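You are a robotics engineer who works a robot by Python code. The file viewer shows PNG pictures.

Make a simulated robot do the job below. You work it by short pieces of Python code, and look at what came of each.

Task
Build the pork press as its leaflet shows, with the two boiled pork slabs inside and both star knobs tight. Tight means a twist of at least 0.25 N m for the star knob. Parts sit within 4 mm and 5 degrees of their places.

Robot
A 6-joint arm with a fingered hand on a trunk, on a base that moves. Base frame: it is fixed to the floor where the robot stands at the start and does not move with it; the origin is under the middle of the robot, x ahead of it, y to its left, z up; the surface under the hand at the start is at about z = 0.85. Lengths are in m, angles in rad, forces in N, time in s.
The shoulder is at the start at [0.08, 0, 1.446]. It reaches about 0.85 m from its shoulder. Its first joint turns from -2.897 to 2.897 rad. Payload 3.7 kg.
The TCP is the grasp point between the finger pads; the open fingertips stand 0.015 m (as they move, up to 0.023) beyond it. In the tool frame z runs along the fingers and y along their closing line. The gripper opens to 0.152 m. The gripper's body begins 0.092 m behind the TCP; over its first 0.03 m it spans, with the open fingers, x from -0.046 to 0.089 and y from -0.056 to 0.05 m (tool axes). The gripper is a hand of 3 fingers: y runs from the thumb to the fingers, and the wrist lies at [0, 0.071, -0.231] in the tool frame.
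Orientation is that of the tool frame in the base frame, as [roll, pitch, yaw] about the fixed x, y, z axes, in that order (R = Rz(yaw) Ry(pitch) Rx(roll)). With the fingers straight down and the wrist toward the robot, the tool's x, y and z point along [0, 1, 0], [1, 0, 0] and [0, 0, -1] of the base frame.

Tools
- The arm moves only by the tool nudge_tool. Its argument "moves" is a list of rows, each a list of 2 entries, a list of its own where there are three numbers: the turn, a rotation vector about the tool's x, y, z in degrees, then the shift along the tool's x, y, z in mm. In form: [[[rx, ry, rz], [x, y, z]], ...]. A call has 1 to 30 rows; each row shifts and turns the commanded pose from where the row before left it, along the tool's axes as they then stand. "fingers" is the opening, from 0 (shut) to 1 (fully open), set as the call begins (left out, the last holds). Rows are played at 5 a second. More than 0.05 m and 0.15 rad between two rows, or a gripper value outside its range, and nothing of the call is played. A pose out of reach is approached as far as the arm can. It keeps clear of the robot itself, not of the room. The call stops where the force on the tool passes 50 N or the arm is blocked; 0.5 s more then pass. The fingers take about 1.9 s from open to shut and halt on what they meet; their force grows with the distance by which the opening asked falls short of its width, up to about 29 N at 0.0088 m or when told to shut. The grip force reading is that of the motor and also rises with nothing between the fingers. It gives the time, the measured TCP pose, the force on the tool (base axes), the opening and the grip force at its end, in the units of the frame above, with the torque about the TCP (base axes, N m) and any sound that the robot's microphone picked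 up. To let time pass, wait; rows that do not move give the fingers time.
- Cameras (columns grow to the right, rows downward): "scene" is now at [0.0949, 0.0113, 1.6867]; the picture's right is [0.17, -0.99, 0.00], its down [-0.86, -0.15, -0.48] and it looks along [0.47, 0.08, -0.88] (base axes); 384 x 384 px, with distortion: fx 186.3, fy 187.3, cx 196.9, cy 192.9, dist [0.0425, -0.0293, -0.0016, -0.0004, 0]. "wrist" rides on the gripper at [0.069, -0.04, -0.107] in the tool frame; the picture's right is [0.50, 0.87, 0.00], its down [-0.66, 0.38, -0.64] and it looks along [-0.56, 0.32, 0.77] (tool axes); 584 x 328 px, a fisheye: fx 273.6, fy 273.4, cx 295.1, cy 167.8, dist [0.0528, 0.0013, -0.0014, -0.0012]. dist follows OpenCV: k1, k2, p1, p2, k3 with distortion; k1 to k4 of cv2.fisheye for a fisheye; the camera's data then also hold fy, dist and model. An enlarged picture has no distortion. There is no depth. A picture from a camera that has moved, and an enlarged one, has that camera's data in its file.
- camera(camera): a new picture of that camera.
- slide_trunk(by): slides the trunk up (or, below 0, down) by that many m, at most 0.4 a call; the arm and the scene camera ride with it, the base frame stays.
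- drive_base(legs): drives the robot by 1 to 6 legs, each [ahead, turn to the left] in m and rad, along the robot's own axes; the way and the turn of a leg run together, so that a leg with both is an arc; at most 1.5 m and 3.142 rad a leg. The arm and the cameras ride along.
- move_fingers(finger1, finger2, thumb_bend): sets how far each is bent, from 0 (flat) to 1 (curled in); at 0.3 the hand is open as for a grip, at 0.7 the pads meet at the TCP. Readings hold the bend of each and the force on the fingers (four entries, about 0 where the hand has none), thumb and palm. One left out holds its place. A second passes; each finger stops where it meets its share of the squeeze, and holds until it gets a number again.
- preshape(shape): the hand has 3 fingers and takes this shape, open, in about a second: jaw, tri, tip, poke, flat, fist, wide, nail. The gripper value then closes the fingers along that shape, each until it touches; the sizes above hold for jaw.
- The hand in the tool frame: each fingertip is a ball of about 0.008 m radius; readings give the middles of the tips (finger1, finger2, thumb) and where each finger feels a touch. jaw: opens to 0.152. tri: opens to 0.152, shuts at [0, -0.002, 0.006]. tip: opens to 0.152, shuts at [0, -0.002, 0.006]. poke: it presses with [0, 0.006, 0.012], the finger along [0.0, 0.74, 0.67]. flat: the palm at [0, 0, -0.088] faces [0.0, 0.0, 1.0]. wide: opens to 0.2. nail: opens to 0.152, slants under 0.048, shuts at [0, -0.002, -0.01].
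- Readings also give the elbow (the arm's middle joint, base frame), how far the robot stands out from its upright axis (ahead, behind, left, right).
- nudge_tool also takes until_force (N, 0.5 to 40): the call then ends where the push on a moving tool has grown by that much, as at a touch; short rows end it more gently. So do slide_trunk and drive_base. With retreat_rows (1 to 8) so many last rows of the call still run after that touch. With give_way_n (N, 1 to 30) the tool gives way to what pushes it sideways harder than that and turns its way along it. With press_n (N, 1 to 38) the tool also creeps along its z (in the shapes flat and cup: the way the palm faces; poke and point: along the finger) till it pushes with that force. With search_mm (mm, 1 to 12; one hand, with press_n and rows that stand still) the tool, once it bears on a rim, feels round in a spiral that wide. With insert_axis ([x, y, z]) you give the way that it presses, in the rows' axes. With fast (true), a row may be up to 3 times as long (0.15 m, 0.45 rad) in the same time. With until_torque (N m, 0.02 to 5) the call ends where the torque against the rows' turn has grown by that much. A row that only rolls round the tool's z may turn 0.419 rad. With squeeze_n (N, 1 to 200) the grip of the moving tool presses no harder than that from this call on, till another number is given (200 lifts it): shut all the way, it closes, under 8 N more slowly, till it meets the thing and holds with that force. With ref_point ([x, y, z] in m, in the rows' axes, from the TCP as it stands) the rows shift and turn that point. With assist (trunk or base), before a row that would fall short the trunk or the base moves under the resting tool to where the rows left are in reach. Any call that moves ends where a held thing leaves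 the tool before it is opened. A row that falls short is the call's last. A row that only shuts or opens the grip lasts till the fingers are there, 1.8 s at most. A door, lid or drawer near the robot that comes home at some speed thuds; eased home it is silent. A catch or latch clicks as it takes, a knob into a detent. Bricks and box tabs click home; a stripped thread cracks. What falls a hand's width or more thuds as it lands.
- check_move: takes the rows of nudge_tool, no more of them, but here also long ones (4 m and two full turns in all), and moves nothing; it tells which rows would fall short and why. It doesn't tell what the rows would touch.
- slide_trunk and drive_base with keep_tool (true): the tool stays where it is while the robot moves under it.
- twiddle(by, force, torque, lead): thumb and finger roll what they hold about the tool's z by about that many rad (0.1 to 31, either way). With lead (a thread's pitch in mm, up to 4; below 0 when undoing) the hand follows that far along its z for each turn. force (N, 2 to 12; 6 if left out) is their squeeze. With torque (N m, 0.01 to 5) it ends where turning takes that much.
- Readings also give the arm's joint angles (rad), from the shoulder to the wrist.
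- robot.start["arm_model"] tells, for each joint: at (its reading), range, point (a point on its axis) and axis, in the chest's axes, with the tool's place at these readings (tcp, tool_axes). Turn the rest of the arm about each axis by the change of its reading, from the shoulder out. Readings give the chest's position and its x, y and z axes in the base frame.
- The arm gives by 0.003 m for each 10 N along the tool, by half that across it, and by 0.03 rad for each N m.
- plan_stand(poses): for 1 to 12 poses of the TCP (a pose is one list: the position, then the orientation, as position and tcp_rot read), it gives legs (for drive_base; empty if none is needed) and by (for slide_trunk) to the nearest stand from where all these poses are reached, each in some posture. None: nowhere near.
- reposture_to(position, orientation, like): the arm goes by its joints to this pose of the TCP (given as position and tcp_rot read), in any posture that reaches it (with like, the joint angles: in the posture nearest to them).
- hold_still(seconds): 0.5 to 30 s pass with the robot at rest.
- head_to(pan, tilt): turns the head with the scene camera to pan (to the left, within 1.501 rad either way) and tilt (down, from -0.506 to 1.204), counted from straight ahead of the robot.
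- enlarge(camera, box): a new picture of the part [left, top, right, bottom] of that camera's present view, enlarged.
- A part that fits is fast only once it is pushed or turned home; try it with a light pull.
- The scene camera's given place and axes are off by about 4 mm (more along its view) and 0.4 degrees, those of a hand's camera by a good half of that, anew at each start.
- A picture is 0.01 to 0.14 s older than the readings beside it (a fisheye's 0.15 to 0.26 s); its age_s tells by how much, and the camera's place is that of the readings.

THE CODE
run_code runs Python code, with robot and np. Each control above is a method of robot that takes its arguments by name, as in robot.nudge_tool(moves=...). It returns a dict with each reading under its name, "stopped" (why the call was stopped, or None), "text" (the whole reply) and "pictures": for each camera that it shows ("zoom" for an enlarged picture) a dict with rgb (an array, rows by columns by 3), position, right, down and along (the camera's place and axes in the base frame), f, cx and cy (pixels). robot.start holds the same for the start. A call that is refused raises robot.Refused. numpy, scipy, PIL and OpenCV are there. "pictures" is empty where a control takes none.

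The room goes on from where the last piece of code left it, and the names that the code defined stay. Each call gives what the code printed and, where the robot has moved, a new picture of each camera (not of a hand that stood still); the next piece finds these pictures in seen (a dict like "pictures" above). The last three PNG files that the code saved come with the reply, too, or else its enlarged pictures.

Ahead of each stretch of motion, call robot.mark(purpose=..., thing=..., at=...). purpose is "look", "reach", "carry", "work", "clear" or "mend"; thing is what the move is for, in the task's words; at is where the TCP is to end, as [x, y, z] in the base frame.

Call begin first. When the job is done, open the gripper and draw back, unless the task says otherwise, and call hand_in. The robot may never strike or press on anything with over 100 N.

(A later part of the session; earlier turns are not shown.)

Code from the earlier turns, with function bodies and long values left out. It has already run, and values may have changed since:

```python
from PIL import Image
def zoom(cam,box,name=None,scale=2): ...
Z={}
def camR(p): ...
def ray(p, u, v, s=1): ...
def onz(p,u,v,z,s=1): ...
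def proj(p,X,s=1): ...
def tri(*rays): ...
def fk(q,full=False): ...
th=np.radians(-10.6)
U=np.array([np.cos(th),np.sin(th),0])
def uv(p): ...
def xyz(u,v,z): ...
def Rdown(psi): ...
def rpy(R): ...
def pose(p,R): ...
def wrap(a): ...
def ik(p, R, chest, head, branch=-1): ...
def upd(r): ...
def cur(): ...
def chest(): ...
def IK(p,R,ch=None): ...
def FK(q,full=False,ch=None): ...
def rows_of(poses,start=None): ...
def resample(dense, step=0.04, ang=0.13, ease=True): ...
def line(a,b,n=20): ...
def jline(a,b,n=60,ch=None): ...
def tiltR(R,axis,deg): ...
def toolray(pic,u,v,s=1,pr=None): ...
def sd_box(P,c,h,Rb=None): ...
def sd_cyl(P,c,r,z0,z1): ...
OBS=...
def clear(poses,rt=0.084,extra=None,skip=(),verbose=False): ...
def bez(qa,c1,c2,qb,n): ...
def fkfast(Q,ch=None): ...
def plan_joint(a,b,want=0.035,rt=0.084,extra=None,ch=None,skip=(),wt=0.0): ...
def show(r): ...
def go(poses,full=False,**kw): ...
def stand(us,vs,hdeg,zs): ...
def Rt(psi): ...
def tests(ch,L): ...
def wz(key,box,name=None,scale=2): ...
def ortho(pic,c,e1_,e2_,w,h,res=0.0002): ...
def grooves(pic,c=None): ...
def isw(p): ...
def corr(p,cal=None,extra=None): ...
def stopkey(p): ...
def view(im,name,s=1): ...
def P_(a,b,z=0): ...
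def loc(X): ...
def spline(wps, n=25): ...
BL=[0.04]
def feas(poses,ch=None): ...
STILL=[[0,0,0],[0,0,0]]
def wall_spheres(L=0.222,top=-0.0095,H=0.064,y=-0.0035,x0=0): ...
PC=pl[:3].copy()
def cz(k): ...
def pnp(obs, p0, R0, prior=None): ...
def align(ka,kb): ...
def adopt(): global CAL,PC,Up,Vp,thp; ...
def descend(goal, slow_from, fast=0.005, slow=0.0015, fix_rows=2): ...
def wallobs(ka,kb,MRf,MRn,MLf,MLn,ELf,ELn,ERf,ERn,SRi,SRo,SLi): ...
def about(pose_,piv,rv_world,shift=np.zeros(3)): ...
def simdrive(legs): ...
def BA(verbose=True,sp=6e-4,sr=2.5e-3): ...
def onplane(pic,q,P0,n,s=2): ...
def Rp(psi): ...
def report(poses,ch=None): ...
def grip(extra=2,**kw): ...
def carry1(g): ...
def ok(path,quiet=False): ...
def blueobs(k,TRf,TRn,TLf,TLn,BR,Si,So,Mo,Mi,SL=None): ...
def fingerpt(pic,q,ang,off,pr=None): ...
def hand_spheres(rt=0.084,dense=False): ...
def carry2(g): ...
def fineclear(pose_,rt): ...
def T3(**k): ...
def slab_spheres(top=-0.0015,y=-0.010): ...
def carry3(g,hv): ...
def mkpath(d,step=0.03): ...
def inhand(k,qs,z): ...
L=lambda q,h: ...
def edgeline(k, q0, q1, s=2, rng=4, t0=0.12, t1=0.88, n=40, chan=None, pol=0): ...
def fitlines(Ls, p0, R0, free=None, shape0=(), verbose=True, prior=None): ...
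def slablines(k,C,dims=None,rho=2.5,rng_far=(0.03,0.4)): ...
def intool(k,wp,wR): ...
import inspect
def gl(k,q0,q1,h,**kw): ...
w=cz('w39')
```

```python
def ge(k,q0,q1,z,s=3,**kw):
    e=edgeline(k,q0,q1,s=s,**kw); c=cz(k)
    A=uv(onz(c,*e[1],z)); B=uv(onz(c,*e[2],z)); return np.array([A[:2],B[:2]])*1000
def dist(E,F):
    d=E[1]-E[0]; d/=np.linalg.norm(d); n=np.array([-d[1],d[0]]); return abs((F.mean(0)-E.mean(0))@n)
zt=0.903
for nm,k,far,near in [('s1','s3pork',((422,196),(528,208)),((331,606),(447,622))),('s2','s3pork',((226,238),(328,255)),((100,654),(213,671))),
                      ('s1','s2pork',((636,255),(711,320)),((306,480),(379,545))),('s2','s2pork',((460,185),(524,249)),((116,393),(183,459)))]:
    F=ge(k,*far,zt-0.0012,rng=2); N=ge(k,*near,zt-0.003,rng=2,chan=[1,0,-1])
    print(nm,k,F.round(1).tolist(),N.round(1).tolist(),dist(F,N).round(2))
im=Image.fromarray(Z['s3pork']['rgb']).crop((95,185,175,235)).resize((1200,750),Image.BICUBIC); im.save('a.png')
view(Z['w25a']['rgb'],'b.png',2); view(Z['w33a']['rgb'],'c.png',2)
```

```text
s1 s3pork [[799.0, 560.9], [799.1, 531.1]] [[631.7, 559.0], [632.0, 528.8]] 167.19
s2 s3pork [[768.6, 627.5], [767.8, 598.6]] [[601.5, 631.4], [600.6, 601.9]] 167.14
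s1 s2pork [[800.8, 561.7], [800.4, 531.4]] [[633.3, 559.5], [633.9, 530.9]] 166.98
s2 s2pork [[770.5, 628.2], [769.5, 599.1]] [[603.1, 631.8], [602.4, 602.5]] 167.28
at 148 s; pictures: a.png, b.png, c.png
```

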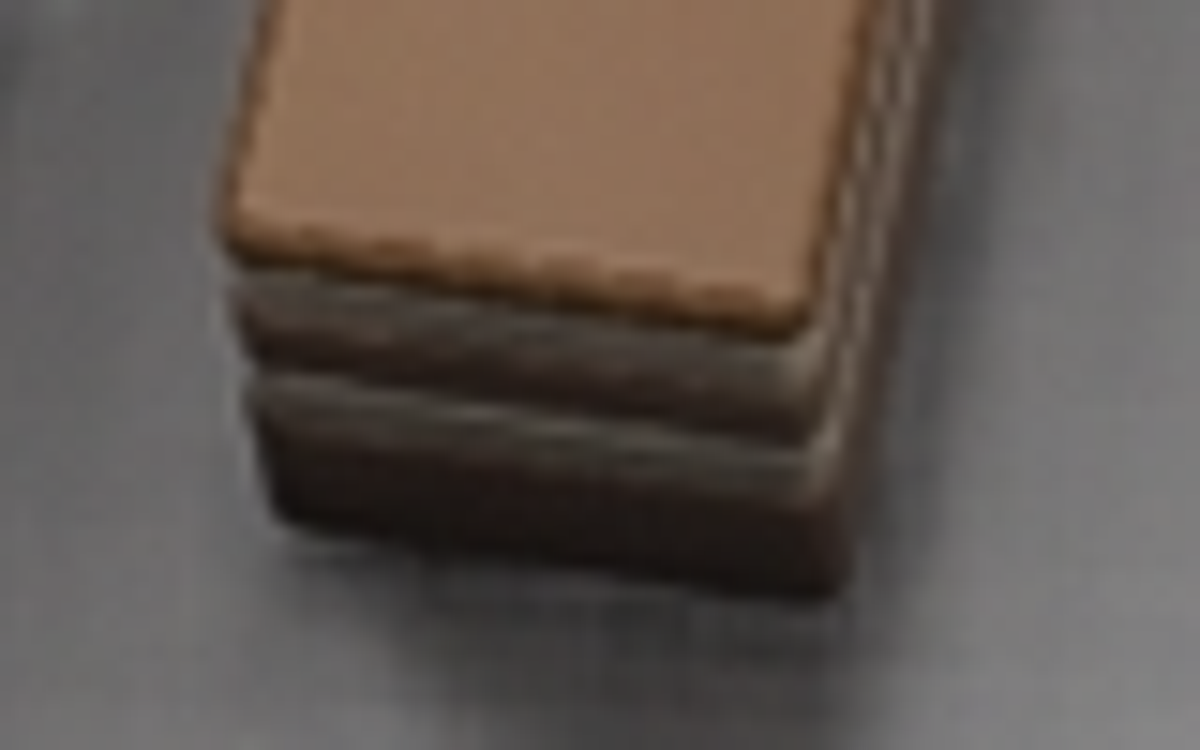

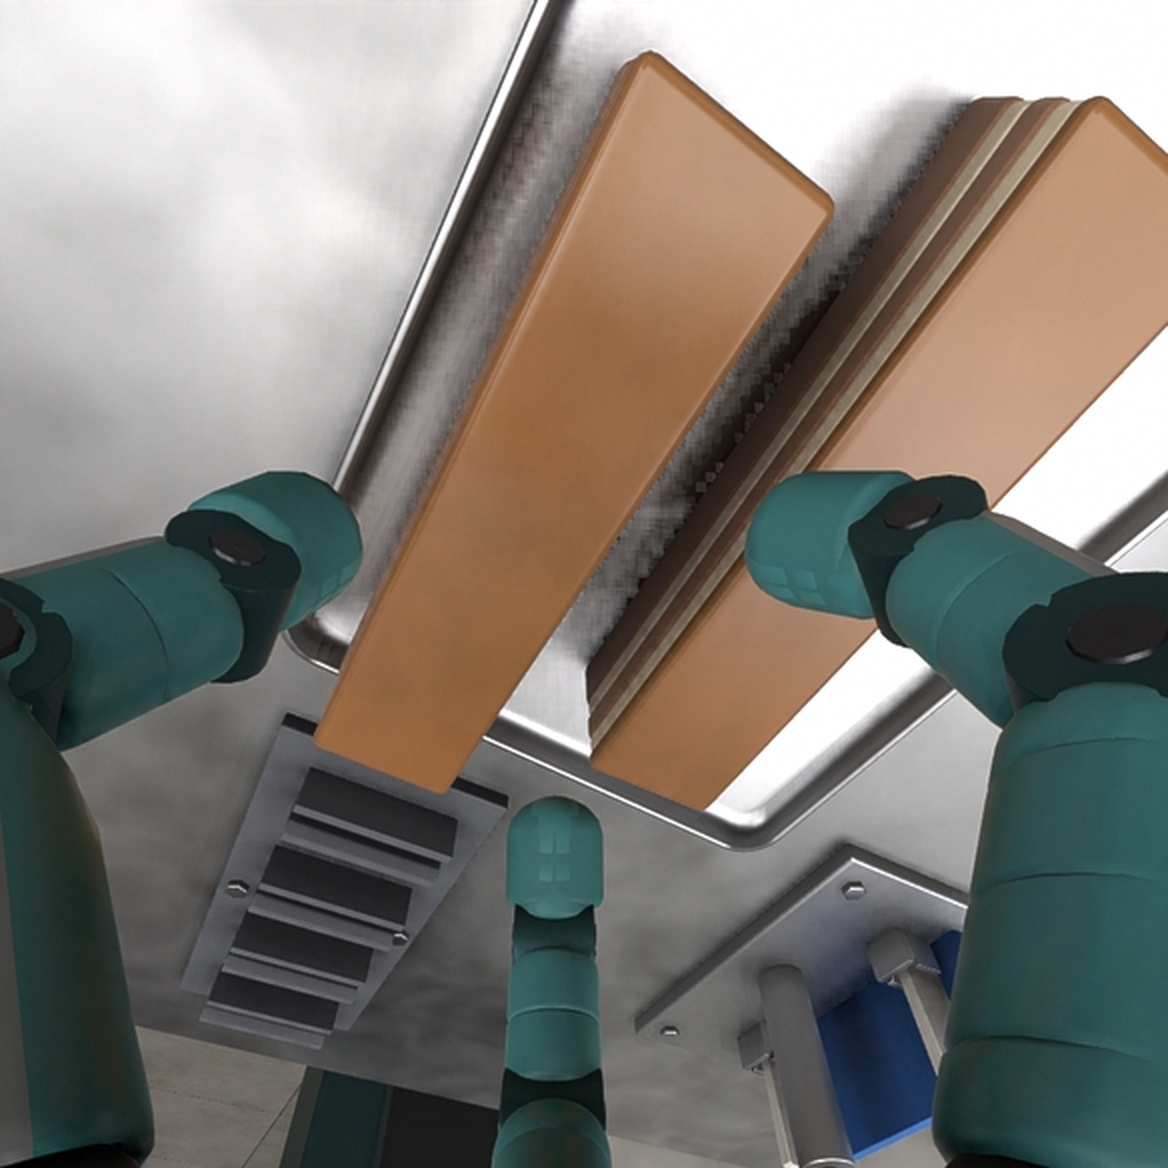

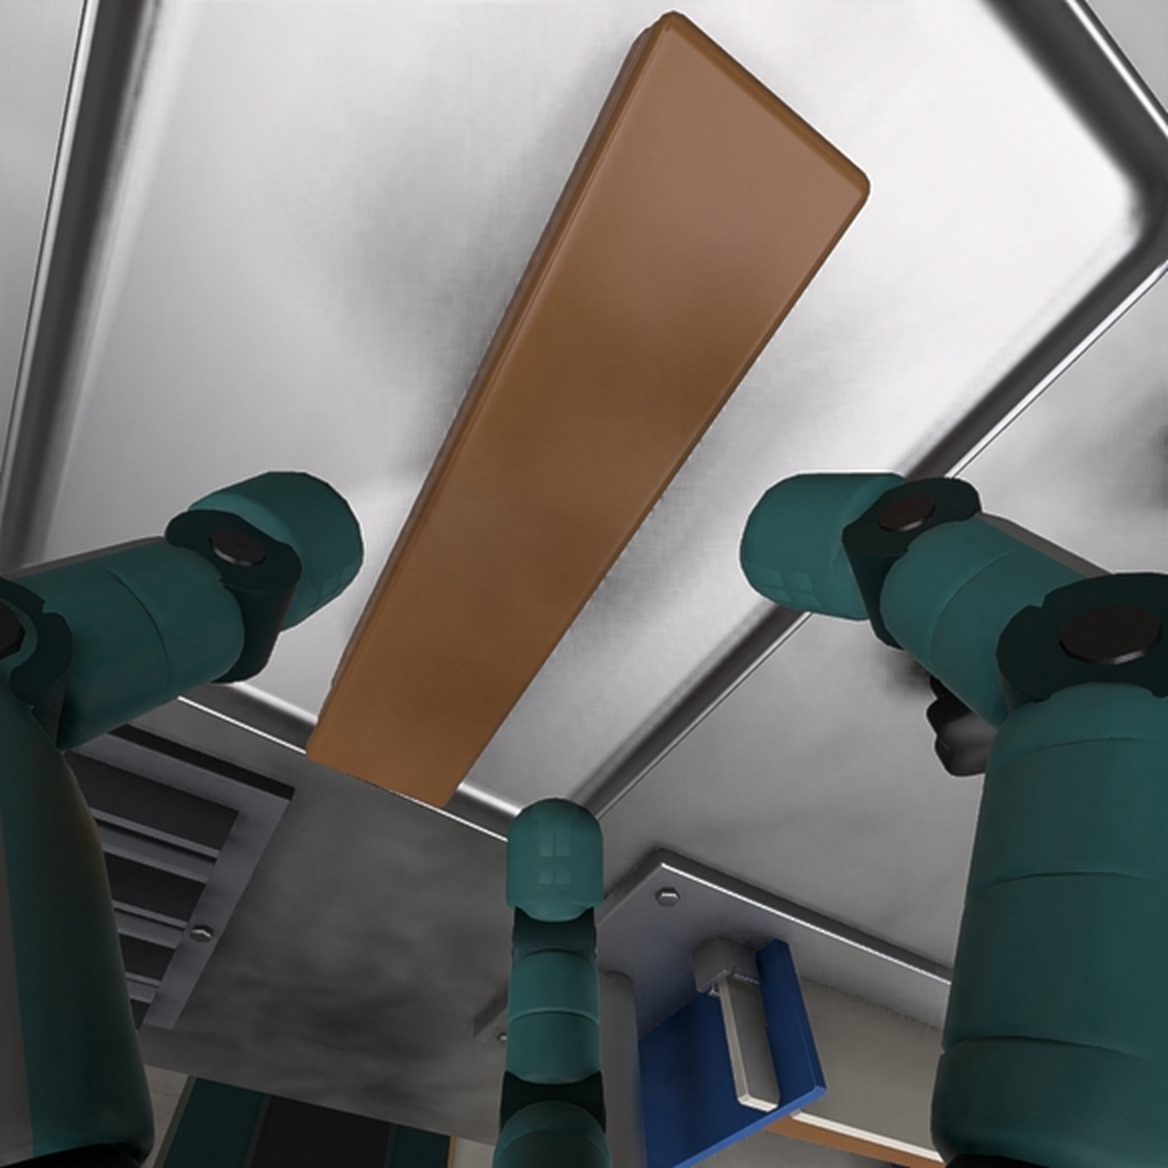

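```python
w=cz('w39')
print('s2 far',gl('w39',(566,147),(247,768),47,chan=[1,0,-1]),'near',gl('w39',(755,298),(378,820),49,chan=[1,0,-1]))
print('s1 near',gl('w39',(522,110),(345,520),47,chan=[1,0,-1]),'far',gl('w39',(238,0),(130,560),49,chan=[1,0,-1]))
s=cz('s38'); print(uv(s['position']))
S=lambda q,z: uv(onz(s,*q,z,3))
for zt in (0.859,0.861):
    FL,FR,NR=[S(q,zt) for q in [(231,473),(707,602),(721,857)]]
    print(FL,FR,NR,'len',np.linalg.norm(FL-FR),'w',np.linalg.norm(FR-NR),'c',(FL+NR)/2,'ang',np.degrees(np.arctan2((FL-FR)[0],(FL-FR)[1])))
print('handle base',[S(q,0.860) for q in [(318,583),(318,651),(632,740)]])
for zt in (0.885,0.888,0.891):
    H=np.array([S(q,zt) for q in [(352,574),(668,661),(668,734),(350,644)]]); print(zt,H[:,:2].round(4).tolist(),H.mean(0),np.linalg.norm(H[0]-H[1]),np.linalg.norm(H[1]-H[2]))
B=np.array([S(q,0.8625) for q in [(169,297),(1000,424),(1018,495),(173,371),(222,340),(955,451)]]); print(B, np.linalg.norm(B[4]-B[5]))
```

```text
s2 far (array([ -3.72, -67.56]), array([-2.2 , 51.06]), 38, 0.1) near (array([-44.21, -67.68]), array([-42.66,  50.91]), 40, 0.08)
s1 near (array([  4.07, -72.13]), array([  2.58, -14.96]), 38, 0.23) far (array([ 44.74, -59.91]), array([42.72, 13.24]), 40, 0.07)
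[0.2648 0.4158 1.7212]
[0.4602 0.043  0.859 ] [ 0.4429 -0.1295  0.859 ] [ 0.3565 -0.1204  0.859 ] len 0.17345029679457538 w 0.08691240229168543 c [ 0.4083 -0.0387  0.859 ] ang 5.715970278844179
[0.4597 0.0439 0.861 ] [ 0.4425 -0.1283  0.861 ] [ 0.3563 -0.1191  0.861 ] len 0.17304794732354187 w 0.08671079318674546 c [ 0.408  -0.0376  0.861 ] ang 5.715970278844198
handle base [array([0.4253, 0.0138, 0.86  ]), array([0.4013, 0.0157, 0.86  ]), array([ 0.3899, -0.0943,  0.86  ])]
0.885 [[0.4258, 0.013], [0.4148, -0.096], [0.3903, -0.0923], [0.4016, 0.0158]] [ 0.4082 -0.0399  0.885 ] 0.10957108793881244 0.024777287783689875
0.888 [[0.4252, 0.0144], [0.4143, -0.0942], [0.3899, -0.0905], [0.4011, 0.0172]] [ 0.4076 -0.0382  0.888 ] 0.10917797831603657 0.024688393984812144
0.891 [[0.4246, 0.0159], [0.4138, -0.0924], [0.3894, -0.0886], [0.4006, 0.0187]] [ 0.4071 -0.0366  0.891 ] 0.1087848686932606 0.02459950018593426
[[ 0.5233  0.0647  0.8625]
 [ 0.5274 -0.2498  0.8625]
 [ 0.5012 -0.2505  0.8625]
 [ 0.4944  0.0645  0.8625]
 [ 0.5097  0.0449  0.8625]
 [ 0.514  -0.2304  0.8625]] 0.2753558382992018
at 148 s; pictures: none, as the robot has not moved
```

```python
c0,h0=chest(); print(uv(c0),np.degrees(h0-th))
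Ls={'lid':(0.398,-0.037,[0.883,0.93,1.0],174.3),'press':(0.509,0.254,[0.941,0.96,1.0,1.03],180),'bar':(0.504,-0.093,[0.866,0.91,1.0],181),
'k1':(0.7253,0.3847,[0.882,0.93,1.0],-150),'k2':(0.8116,0.3731,[0.882,0.93,1.0],-150),'postL':(0.52,0.3916,[0.985,1.02,1.05],-135),'postR':(0.519,0.1166,[0.985,1.02,1.05],180)}
for zs in (1.4744,1.43,1.40,1.38,1.36,1.34):
    print('shoulder z',zs); c=c0.copy(); c[2]+=zs-1.4744
    tests((c,h0),Ls)
```

```text
[0.1698 0.4037 1.4742] -0.026694934494582958
shoulder z 1.4744
lid    m0.73 dr0.038 q5 -1.28 q6 1.69 | m0.57 dr0.066 q5 -1.44 q6 1.82 | m0.37 dr0.104 q5 -1.64 q6 1.98
press  m0.53 dr0.220 q5 -1.30 q6 2.47 | m0.49 dr0.235 q5 -1.37 q6 2.50 | m0.36 dr0.265 q5 -1.51 q6 2.57 | m0.28 dr0.285 q5 -1.63 q6 2.62
bar    m0.20 dr-0.044 q5 -0.99 q6 1.48 | m0.20 dr-0.020 q5 -1.03 q6 1.53 | m0.63 dr0.023 q5 -1.37 q6 1.84
k1     m0.70 dr0.054 q5 -0.96 q6 2.31 | m0.59 dr0.085 q5 -1.13 q6 2.41 | m0.48 dr0.123 q5 -1.36 q6 2.52
k2     m0.20 dr-0.014 q5 -0.63 q6 1.98 | m0.61 dr0.013 q5 -0.87 q6 2.24 | m0.58 dr0.046 q5 -1.16 q6 2.42
postL  m0.37 dr0.262 q5 -1.63 q6 2.24 | m0.26 dr0.287 q5 -1.75 q6 2.32 | m0.15 dr0.307 q5 -1.85 q6 2.40
postR  m0.47 dr0.173 q5 -1.54 q6 2.28 | m0.36 dr0.193 q5 -1.64 q6 2.35 | m0.27 dr0.208 q5 -1.74 q6 2.41
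shoulder z 1.43
lid    m0.58 dr0.065 q5 -1.43 q6 1.82 | m0.44 dr0.091 q5 -1.57 q6 1.93 | m0.25 dr0.124 q5 -1.76 q6 2.08
press  m0.41 dr0.254 q5 -1.46 q6 2.55 | m0.35 dr0.268 q5 -1.53 q6 2.58 | m0.24 dr0.295 q5 -1.69 q6 2.65 | m0.17 dr0.313 q5 -1.81 q6 2.70
bar    m0.20 dr-0.019 q5 -1.04 q6 1.53 | m0.39 dr0.003 q5 -1.16 q6 1.66 | m0.50 dr0.040 q5 -1.51 q6 1.95
k1     m0.60 dr0.082 q5 -1.12 q6 2.40 | m0.52 dr0.110 q5 -1.28 q6 2.48 | m0.42 dr0.144 q5 -1.50 q6 2.58
k2     m0.58 dr0.011 q5 -0.85 q6 2.23 | m0.63 dr0.035 q5 -1.07 q6 2.37 | m0.51 dr0.064 q5 -1.30 q6 2.49
postL  m0.23 dr0.294 q5 -1.78 q6 2.35 | m0.10 dr0.316 q5 -1.91 q6 2.44 | m-0.01 dr0.334 q5 -2.02 q6 2.53
postR  m0.33 dr0.198 q5 -1.67 q6 2.37 | m0.23 dr0.215 q5 -1.78 q6 2.44 | m0.14 dr0.228 q5 -1.87 q6 2.50
shoulder z 1.4
lid    m0.49 dr0.082 q5 -1.52 q6 1.89 | m0.35 dr0.106 q5 -1.65 q6 1.99 | m0.18 dr0.135 q5 -1.83 q6 2.14
press  m0.32 dr0.275 q5 -1.57 q6 2.60 | m0.27 dr0.288 q5 -1.65 q6 2.63 | m0.17 dr0.313 q5 -1.81 q6 2.70 | m0.07 dr0.329 q5 -1.93 q6 2.76
bar    m0.20 dr-0.004 q5 -1.06 q6 1.56 | m0.67 dr0.017 q5 -1.32 q6 1.80 | m0.42 dr0.050 q5 -1.59 q6 2.01
k1     m0.55 dr0.100 q5 -1.22 q6 2.45 | m0.48 dr0.126 q5 -1.38 q6 2.53 | m0.38 dr0.156 q5 -1.59 q6 2.62
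k2     m0.67 dr0.026 q5 -0.99 q6 2.33 | m0.57 dr0.048 q5 -1.17 q6 2.43 | m0.47 dr0.075 q5 -1.39 q6 2.53
postL  m0.12 dr0.313 q5 -1.89 q6 2.43 | m-0.01 dr0.334 q5 -2.02 q6 2.53 | m-0.12 dr0.349 q5 -2.13 q6 2.64
postR  m0.24 dr0.212 q5 -1.76 q6 2.43 | m0.14 dr0.228 q5 -1.87 q6 2.50 | m0.05 dr0.238 q5 -1.96 q6 2.56
shoulder z 1.38
lid    m0.43 dr0.092 q5 -1.58 q6 1.93 | m0.30 dr0.115 q5 -1.71 q6 2.03 | m0.13 dr0.142 q5 -1.88 q6 2.18
press  m0.26 dr0.289 q5 -1.65 q6 2.63 | m0.22 dr0.301 q5 -1.73 q6 2.66 | m0.12 dr0.324 q5 -1.89 q6 2.74 | m-0.01 dr0.338 q5 -2.02 q6 2.81
bar    m0.48 dr0.006 q5 -1.20 q6 1.70 | m0.62 dr0.025 q5 -1.39 q6 1.86 | m0.37 dr0.056 q5 -1.64 q6 2.05
k1     m0.52 dr0.111 q5 -1.29 q6 2.49 | m0.45 dr0.135 q5 -1.44 q6 2.55 | m0.36 dr0.163 q5 -1.65 q6 2.64
k2     m0.63 dr0.036 q5 -1.07 q6 2.38 | m0.54 dr0.057 q5 -1.24 q6 2.46 | m0.45 dr0.081 q5 -1.44 q6 2.55
postL  m0.04 dr0.325 q5 -1.96 q6 2.49 | m-0.09 dr0.344 q5 -2.09 q6 2.60 | m-0.20 dr0.358 q5 -2.20 q6 2.72
postR  m0.18 dr0.221 q5 -1.82 q6 2.47 | m0.08 dr0.235 q5 -1.93 q6 2.54 | m-0.01 dr0.244 q5 -2.01 q6 2.61
shoulder z 1.36
lid    m0.37 dr0.102 q5 -1.63 q6 1.98 | m0.25 dr0.124 q5 -1.76 q6 2.08 | m0.08 dr0.148 q5 -1.92 q6 2.22
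press  m0.21 dr0.302 q5 -1.73 q6 2.66 | m0.17 dr0.313 q5 -1.81 q6 2.70 | m0.03 dr0.334 q5 -1.97 q6 2.78 | m-0.10 dr0.347 q5 -2.10 q6 2.85
bar    m0.65 dr0.015 q5 -1.30 q6 1.78 | m0.55 dr0.033 q5 -1.45 q6 1.91 | m0.32 dr0.061 q5 -1.69 q6 2.09
k1     m0.49 dr0.122 q5 -1.35 q6 2.52 | m0.42 dr0.144 q5 -1.50 q6 2.58 | m0.30 dr0.170 q5 -1.71 q6 2.67
k2     m0.59 dr0.045 q5 -1.15 q6 2.42 | m0.51 dr0.064 q5 -1.30 q6 2.49 | m0.42 dr0.086 q5 -1.49 q6 2.58
postL  m-0.03 dr0.337 q5 -2.04 q6 2.55 | m-0.16 dr0.354 q5 -2.17 q6 2.68 | m-0.27 dr0.365 q5 -2.27 q6 2.81
postR  m0.12 dr0.229 q5 -1.88 q6 2.51 | m0.02 dr0.241 q5 -1.99 q6 2.58 | m-0.06 dr0.249 q5 -2.07 q6 2.65
shoulder z 1.34
lid    m0.32 dr0.112 q5 -1.69 q6 2.02 | m0.20 dr0.131 q5 -1.81 q6 2.12 | m0.04 dr0.153 q5 -1.97 q6 2.26
press  m0.17 dr0.313 q5 -1.81 q6 2.70 | m0.12 dr0.324 q5 -1.89 q6 2.74 | m-0.05 dr0.343 q5 -2.06 q6 2.83 | m-0.18 dr0.354 q5 -2.19 q6 2.91
bar    m0.63 dr0.023 q5 -1.37 q6 1.85 | m0.50 dr0.040 q5 -1.51 q6 1.95 | m0.28 dr0.065 q5 -1.73 q6 2.12
k1     m0.46 dr0.131 q5 -1.41 q6 2.54 | m0.40 dr0.152 q5 -1.56 q6 2.61 | m0.25 dr0.175 q5 -1.76 q6 2.69
k2     m0.55 dr0.053 q5 -1.21 q6 2.45 | m0.48 dr0.071 q5 -1.36 q6 2.52 | m0.40 dr0.091 q5 -1.55 q6 2.60
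postL  m-0.11 dr0.347 q5 -2.11 q6 2.62 | m-0.23 dr0.362 q5 -2.24 q6 2.77 | m-0.33 dr0.371 q5 -2.34 q6 2.92
postR  m0.06 dr0.237 q5 -1.94 q6 2.55 | m-0.03 dr0.247 q5 -2.04 q6 2.63 | m-0.11 dr0.253 q5 -2.12 q6 2.70
at 148 s; pictures: none, as the robot has not moved
```

```python
print(list(OBS.keys())); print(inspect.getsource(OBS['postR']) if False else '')
OBS.pop('pork',None)
a=cur()
psi=174.3; Rg=Rt(psi); hc=xyz(0.4077,-0.038,0.884)
gp=hc+Rg[:,1]*0.010
BL[0]=0.05
wps=[a,(a[0]+np.array([0,0,0.068])-0.010*U,a[1]),(gp+np.array([0,0,0.105]),Rg),(gp,Rg)]
d=spline(wps)
print(clear(d[8:],rt=0.043))
path=resample(d,0.03,0.1); print(len(path),[uv(p).round(3).tolist() for p,_ in path]); print(feas(path)); ok(path)
```

```text
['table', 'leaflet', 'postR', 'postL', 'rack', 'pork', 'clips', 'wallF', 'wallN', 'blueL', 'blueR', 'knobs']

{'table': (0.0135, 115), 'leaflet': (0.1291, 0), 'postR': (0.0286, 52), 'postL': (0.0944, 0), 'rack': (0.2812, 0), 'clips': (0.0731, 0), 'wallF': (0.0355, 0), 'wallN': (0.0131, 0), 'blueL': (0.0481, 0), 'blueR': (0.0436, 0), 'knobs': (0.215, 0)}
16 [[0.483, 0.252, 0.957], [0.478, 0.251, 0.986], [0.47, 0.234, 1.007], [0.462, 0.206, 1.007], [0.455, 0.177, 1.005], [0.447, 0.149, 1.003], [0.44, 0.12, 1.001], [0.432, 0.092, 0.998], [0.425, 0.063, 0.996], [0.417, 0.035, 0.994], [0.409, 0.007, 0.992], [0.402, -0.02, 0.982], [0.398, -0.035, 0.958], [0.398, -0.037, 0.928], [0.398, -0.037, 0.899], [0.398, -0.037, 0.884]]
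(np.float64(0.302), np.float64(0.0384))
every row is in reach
at 148 s; pictures: scene, wrist
```

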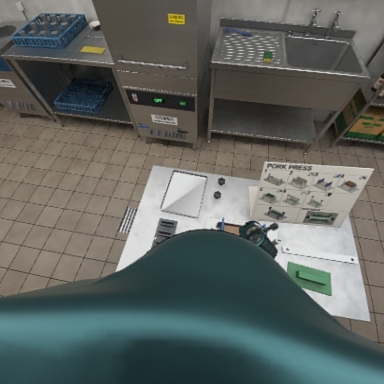

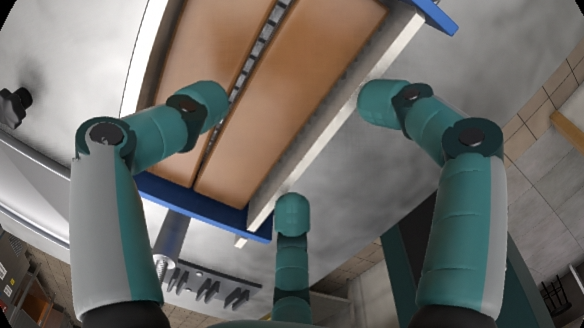

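```python
wps=[a,(a[0]+np.array([0,0,0.068]),a[1]),(gp+np.array([0,0,0.11]),Rg),(gp+np.array([0,0,0.032]),Rg)]
d=spline(wps); print(clear(d[8:],rt=0.043)['postR'])
path=resample(d,0.03,0.1)
if ok(path):
    robot.mark(purpose='reach',thing='green lid',at=[float(x) for x in gp])
    r=go(rows_of(path)+[STILL]*3)
    wz('w40',[130,0,500,260],'w40.png',2)
```

```text
(0.0259, 52)
every row is in reach
stopped None | t 152.3 | uvz [ 0.396  -0.039   0.9136] rot [ 179.85    0.   -106.34] F [-0.2, -0.1, 0.1] T [-0.02, -0.02, -0.02] gap 0.0685 grip 0.1 ff [0.0, 0.1, 0.0, 0.0, 0.0, 0.0]
    ['mean force: [0.03, -0.09, -0.29]', "joints allow a turn about the tool's z of: [1.047, -1.047]"]
at 152 s; pictures: scene, wrist, w40.png
```

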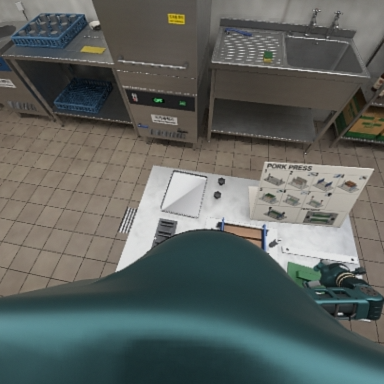

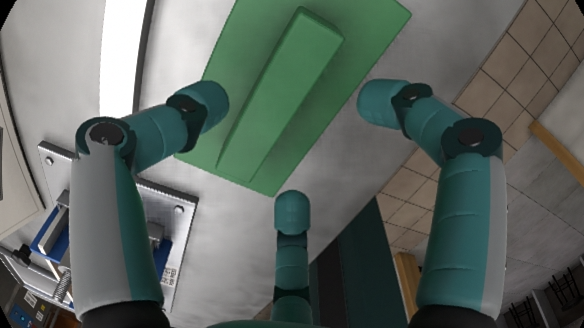

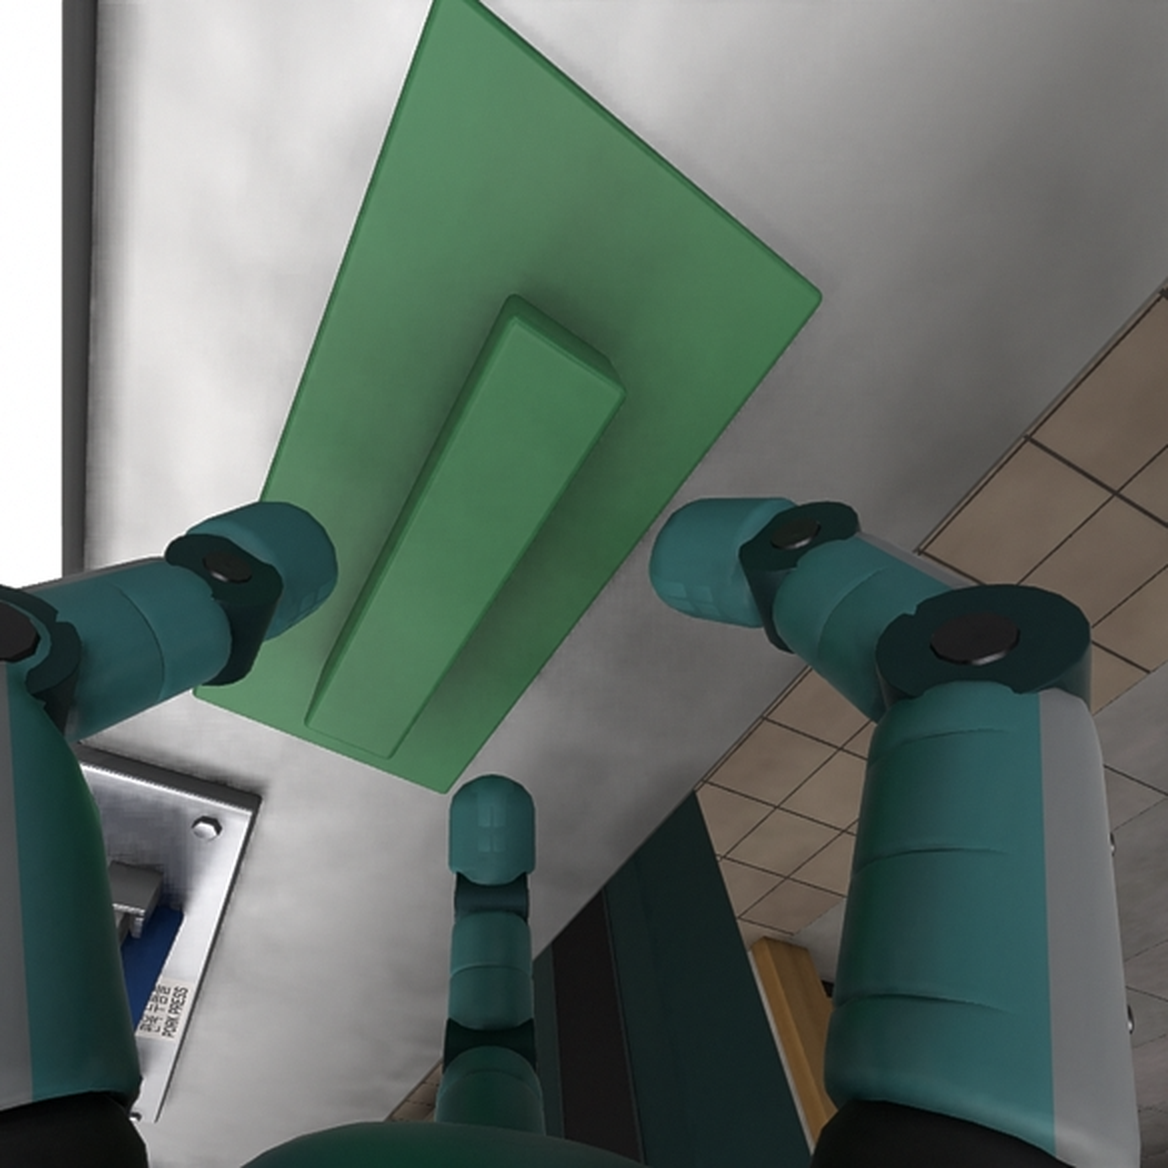

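```python
w=cz('w40'); p,R=cur()
T=lambda q,z: (R.T@(onz(w,*q,z,2)-p)*1000).round(1)
for z in (0.858,0.860,0.862):
    print(z,'plate NR,NL,FL,(far edge),(right edge)',[T(q,z).tolist() for q in [(824,297),(447,794),(192,694),(432,0),(480,0)]])
for z in (0.886,0.889,0.892):
    print(z,'handle FR,NR,NL,FL',[T(q,z).tolist() for q in [(514,312),(628,392),(392,759),(304,723)]])
Z['s40']=zoom('scene',[210,205,290,265],'s40.png',3)
```

```text
0.858 plate NR,NL,FL,(far edge),(right edge) [[83.5, 30.6, 55.7], [-88.5, 30.5, 55.7], [-88.1, -58.6, 55.4], [80.3, -58.5, 55.4], [84.3, -51.6, 55.5]]
0.86 plate NR,NL,FL,(far edge),(right edge) [[83.3, 29.7, 53.7], [-86.5, 29.7, 53.7], [-86.2, -58.4, 53.4], [80.1, -58.3, 53.4], [84.1, -51.4, 53.5]]
0.862 plate NR,NL,FL,(far edge),(right edge) [[83.1, 28.9, 51.7], [-84.6, 28.8, 51.7], [-84.3, -58.1, 51.4], [80.0, -58.0, 51.4], [83.9, -51.2, 51.5]]
0.886 handle FR,NR,NL,FL [[52.1, -26.3, 27.5], [51.7, -1.3, 27.6], [-56.5, -1.1, 27.6], [-56.1, -26.8, 27.5]]
0.889 handle FR,NR,NL,FL [[52.4, -26.5, 24.5], [52.1, -2.1, 24.6], [-53.7, -1.9, 24.6], [-53.4, -27.0, 24.5]]
0.892 handle FR,NR,NL,FL [[52.7, -26.8, 21.5], [52.4, -3.0, 21.6], [-51.0, -2.7, 21.6], [-50.6, -27.2, 21.5]]
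at 152 s; pictures: s40.png
```

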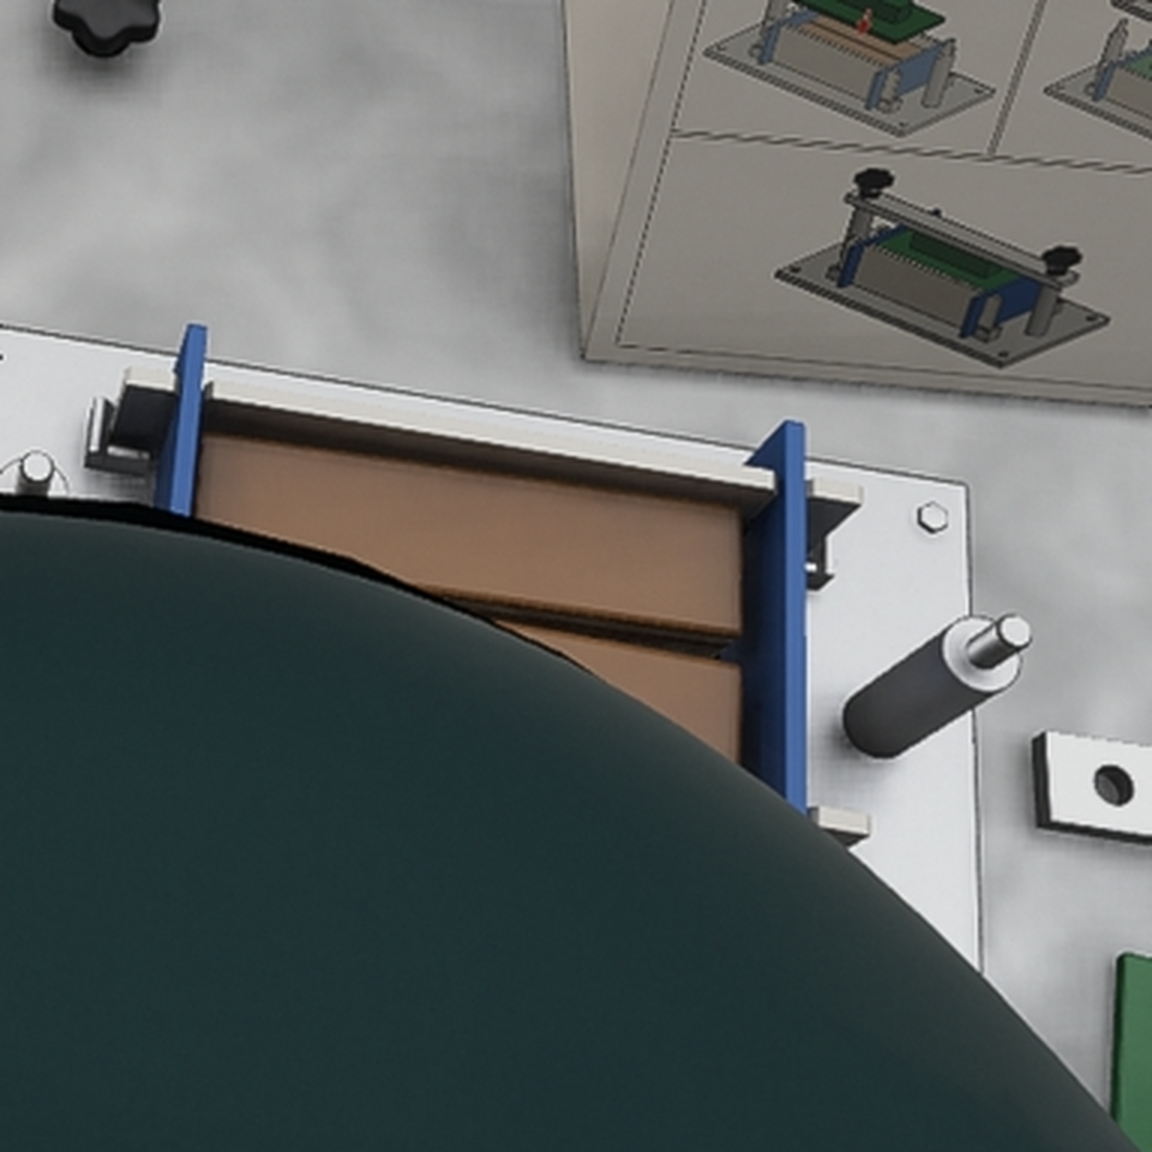

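```python
p,R=cur()
gp=p+R@np.array([-0.0021,-0.004,0.032])
path=descend((gp,R),0.888,fast=0.010,slow=0.004,fix_rows=2); print(len(path))
if ok(path):
    r=go(rows_of(path)+[STILL])
    r=grip(extra=3,squeeze_n=200)
    wz('w41',[130,0,500,260],'w41.png',2)
```

```text
6
every row is in reach
stopped None | t 153.8 | uvz [ 0.401  -0.037   0.8819] rot [ 179.85    0.   -106.34] F [-0.8, 0.0, 0.0] T [0.01, -0.01, 0.01] gap 0.0685 grip 0.2 ff [0.0, 0.0, 0.0, 0.0, 0.0, 0.0]
    ['mean force: [0.42, 0.12, -0.44]', "joints allow a turn about the tool's z of: [1.047, -0.698]"]
stopped None | t 155.5 | uvz [ 0.4008 -0.0365  0.8818] rot [ 179.85    0.   -106.34] F [-0.9, 0.5, 0.6] T [0.02, -0.03, 0.01] gap 0.0368 grip 0.1 ff [0.1, 0.8, 0.0, 0.0, 0.4, 0.0]
    ['mean force: [0.13, 0.05, 0.24]', 'touch: [-, [-0.0222, 0.005, 0.0058], [-0.0008, -0.021, 0.0068]]', "joints allow a turn about the tool's z of: [1.047, -0.698]"]
stopped None | t 156.6 | uvz [ 0.4007 -0.0367  0.8818] rot [-179.97    0.   -106.4 ] F [-0.7, -0.2, 0.8] T [-0.07, -0.07, 0.02] gap 0.0335 grip 29.3 ff [17.9, 19.7, 0.0, 0.0, 37.2, 0.1]
    ['mean force: [-0.25, 0.35, 0.31]', 'touch: [[0.01, 0.0003, 0.0078], [-0.0099, 0.0002, 0.0071], [-0.0007, -0.0257, 0.006]]', "joints allow a turn about the tool's z of: [1.047, -0.698]"]
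[[0.0096, 0.0057, 0.0015], [-0.0101, 0.0055, 0.0015], [0.0004, -0.0299, 0.0066]]
at 157 s; pictures: scene, wrist, w41.png
```

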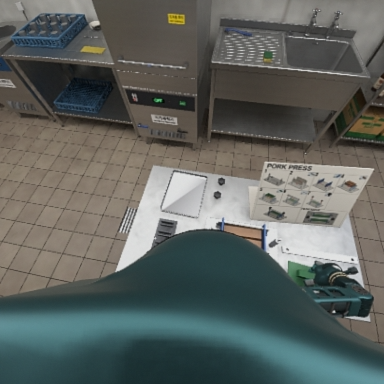

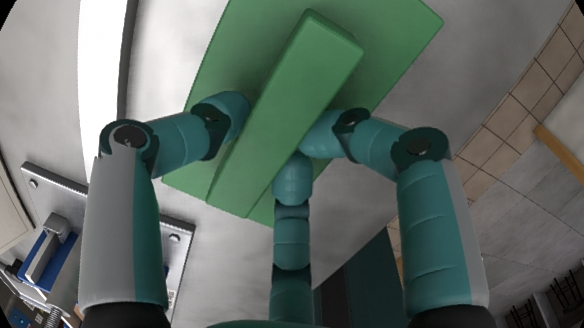

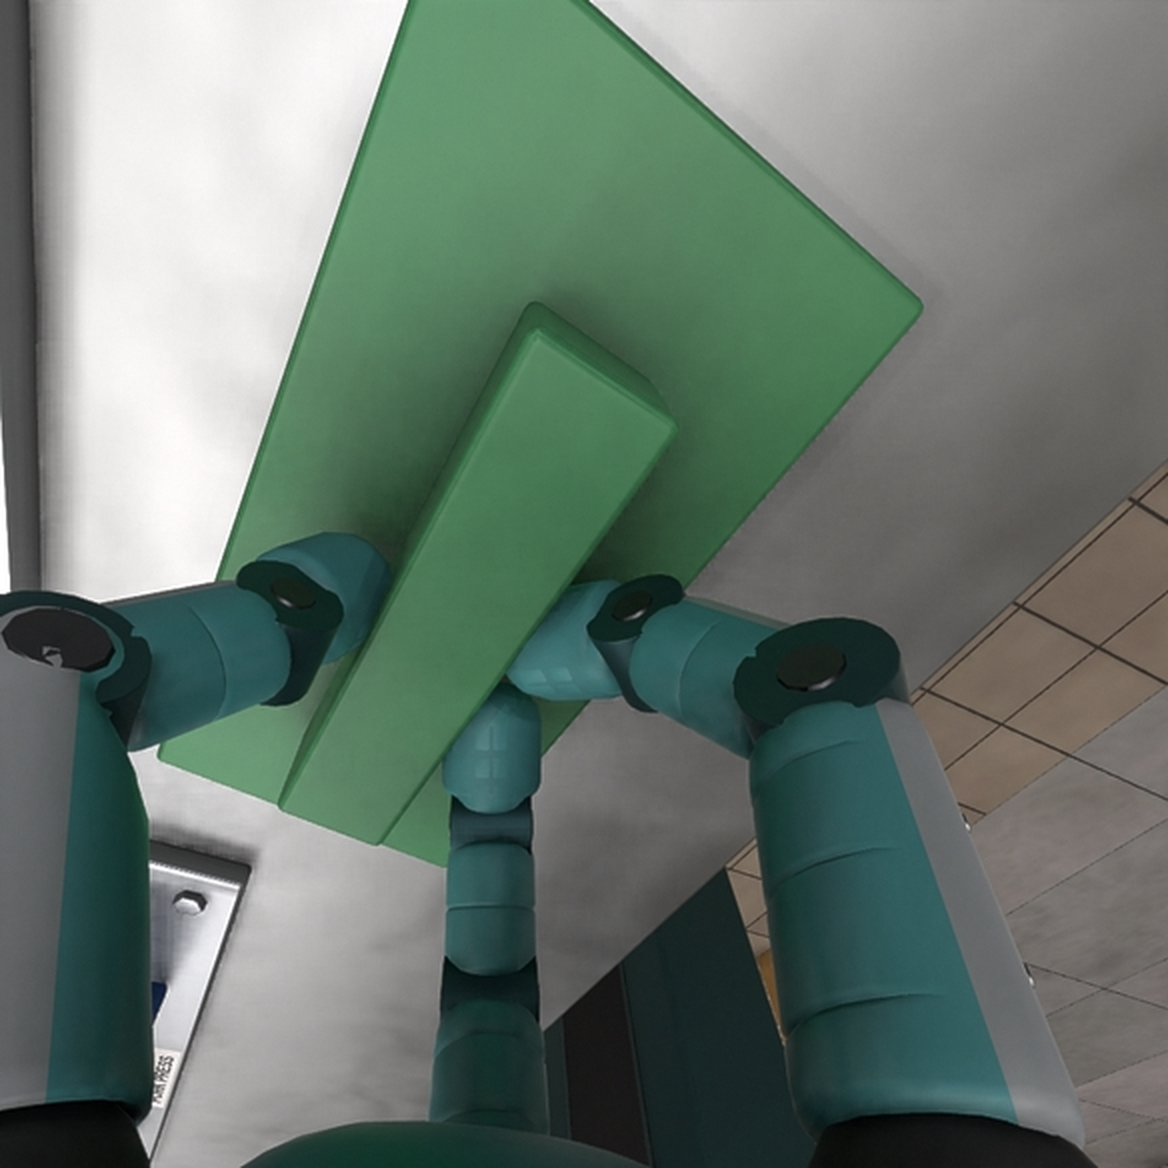

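```python
def lid_spheres(y0=-0.0127,z0=0.026):
    return np.array([[x,y0+y,z0,0.004] for x in np.linspace(-0.084,0.084,15) for y in np.linspace(-0.042,0.042,7)])
a=cur(); Rb=Rp(180); hv=P_(-0.0127,0,0.966-PC[2])
BL[0]=0.05
wps=[a,(a[0]+np.array([0,0,0.135]),a[1]),(hv+np.array([0,0,0.066])-0.01*U,Rb),(hv,Rb)]
d=spline(wps); print(clear(d[10:],rt=0.025,extra=lid_spheres()))
path=resample(d,0.025,0.1); print(len(path),feas(path))
if ok(path):
    robot.mark(purpose='carry',thing='green lid',at=[float(x) for x in P_(-0.0127,0,0.079)])
    r=go(rows_of(path)+[STILL]*4)
    print(loc(cur()[0]))
    wz('w42',[130,0,500,260],'w42.png',2); wz('w42w',[0,0,584,328],'w42w.png',2)
```

```text
{'table': (0.0308, 0), 'leaflet': (0.0965, 113), 'postR': (0.0238, 52), 'postL': (0.0385, 107), 'rack': (0.2411, 113), 'clips': (0.0552, 113), 'wallF': (0.0115, 113), 'wallN': (0.0115, 113), 'blueL': (0.0115, 113), 'blueR': (0.0115, 113), 'knobs': (0.1548, 113)}
21 (np.float64(0.255), np.float64(0.0447))
every row is in reach
stopped None | t 162.1 | uvz [0.5055 0.2552 0.967 ] rot [ 179.79    0.   -100.96] F [0.2, 0.1, -2.2] T [0.01, 0.04, 0.05] gap 0.0352 grip 28.8 ff [17.0, 21.3, 0.1, 0.1, 38.3, 0.0]
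    ['mean force: [-0.12, -0.05, -1.89]', 'touch: [[0.0091, -0.0004, 0.0059], [-0.0106, 0.0001, 0.0067], [0.0006, -0.0259, 0.0056]]', "joints allow a turn about the tool's z of: [0.349, -1.047]"]
[-13.9441   1.0718 105.9837]
at 162 s; pictures: scene, wrist, w42.png, w42w.png
```

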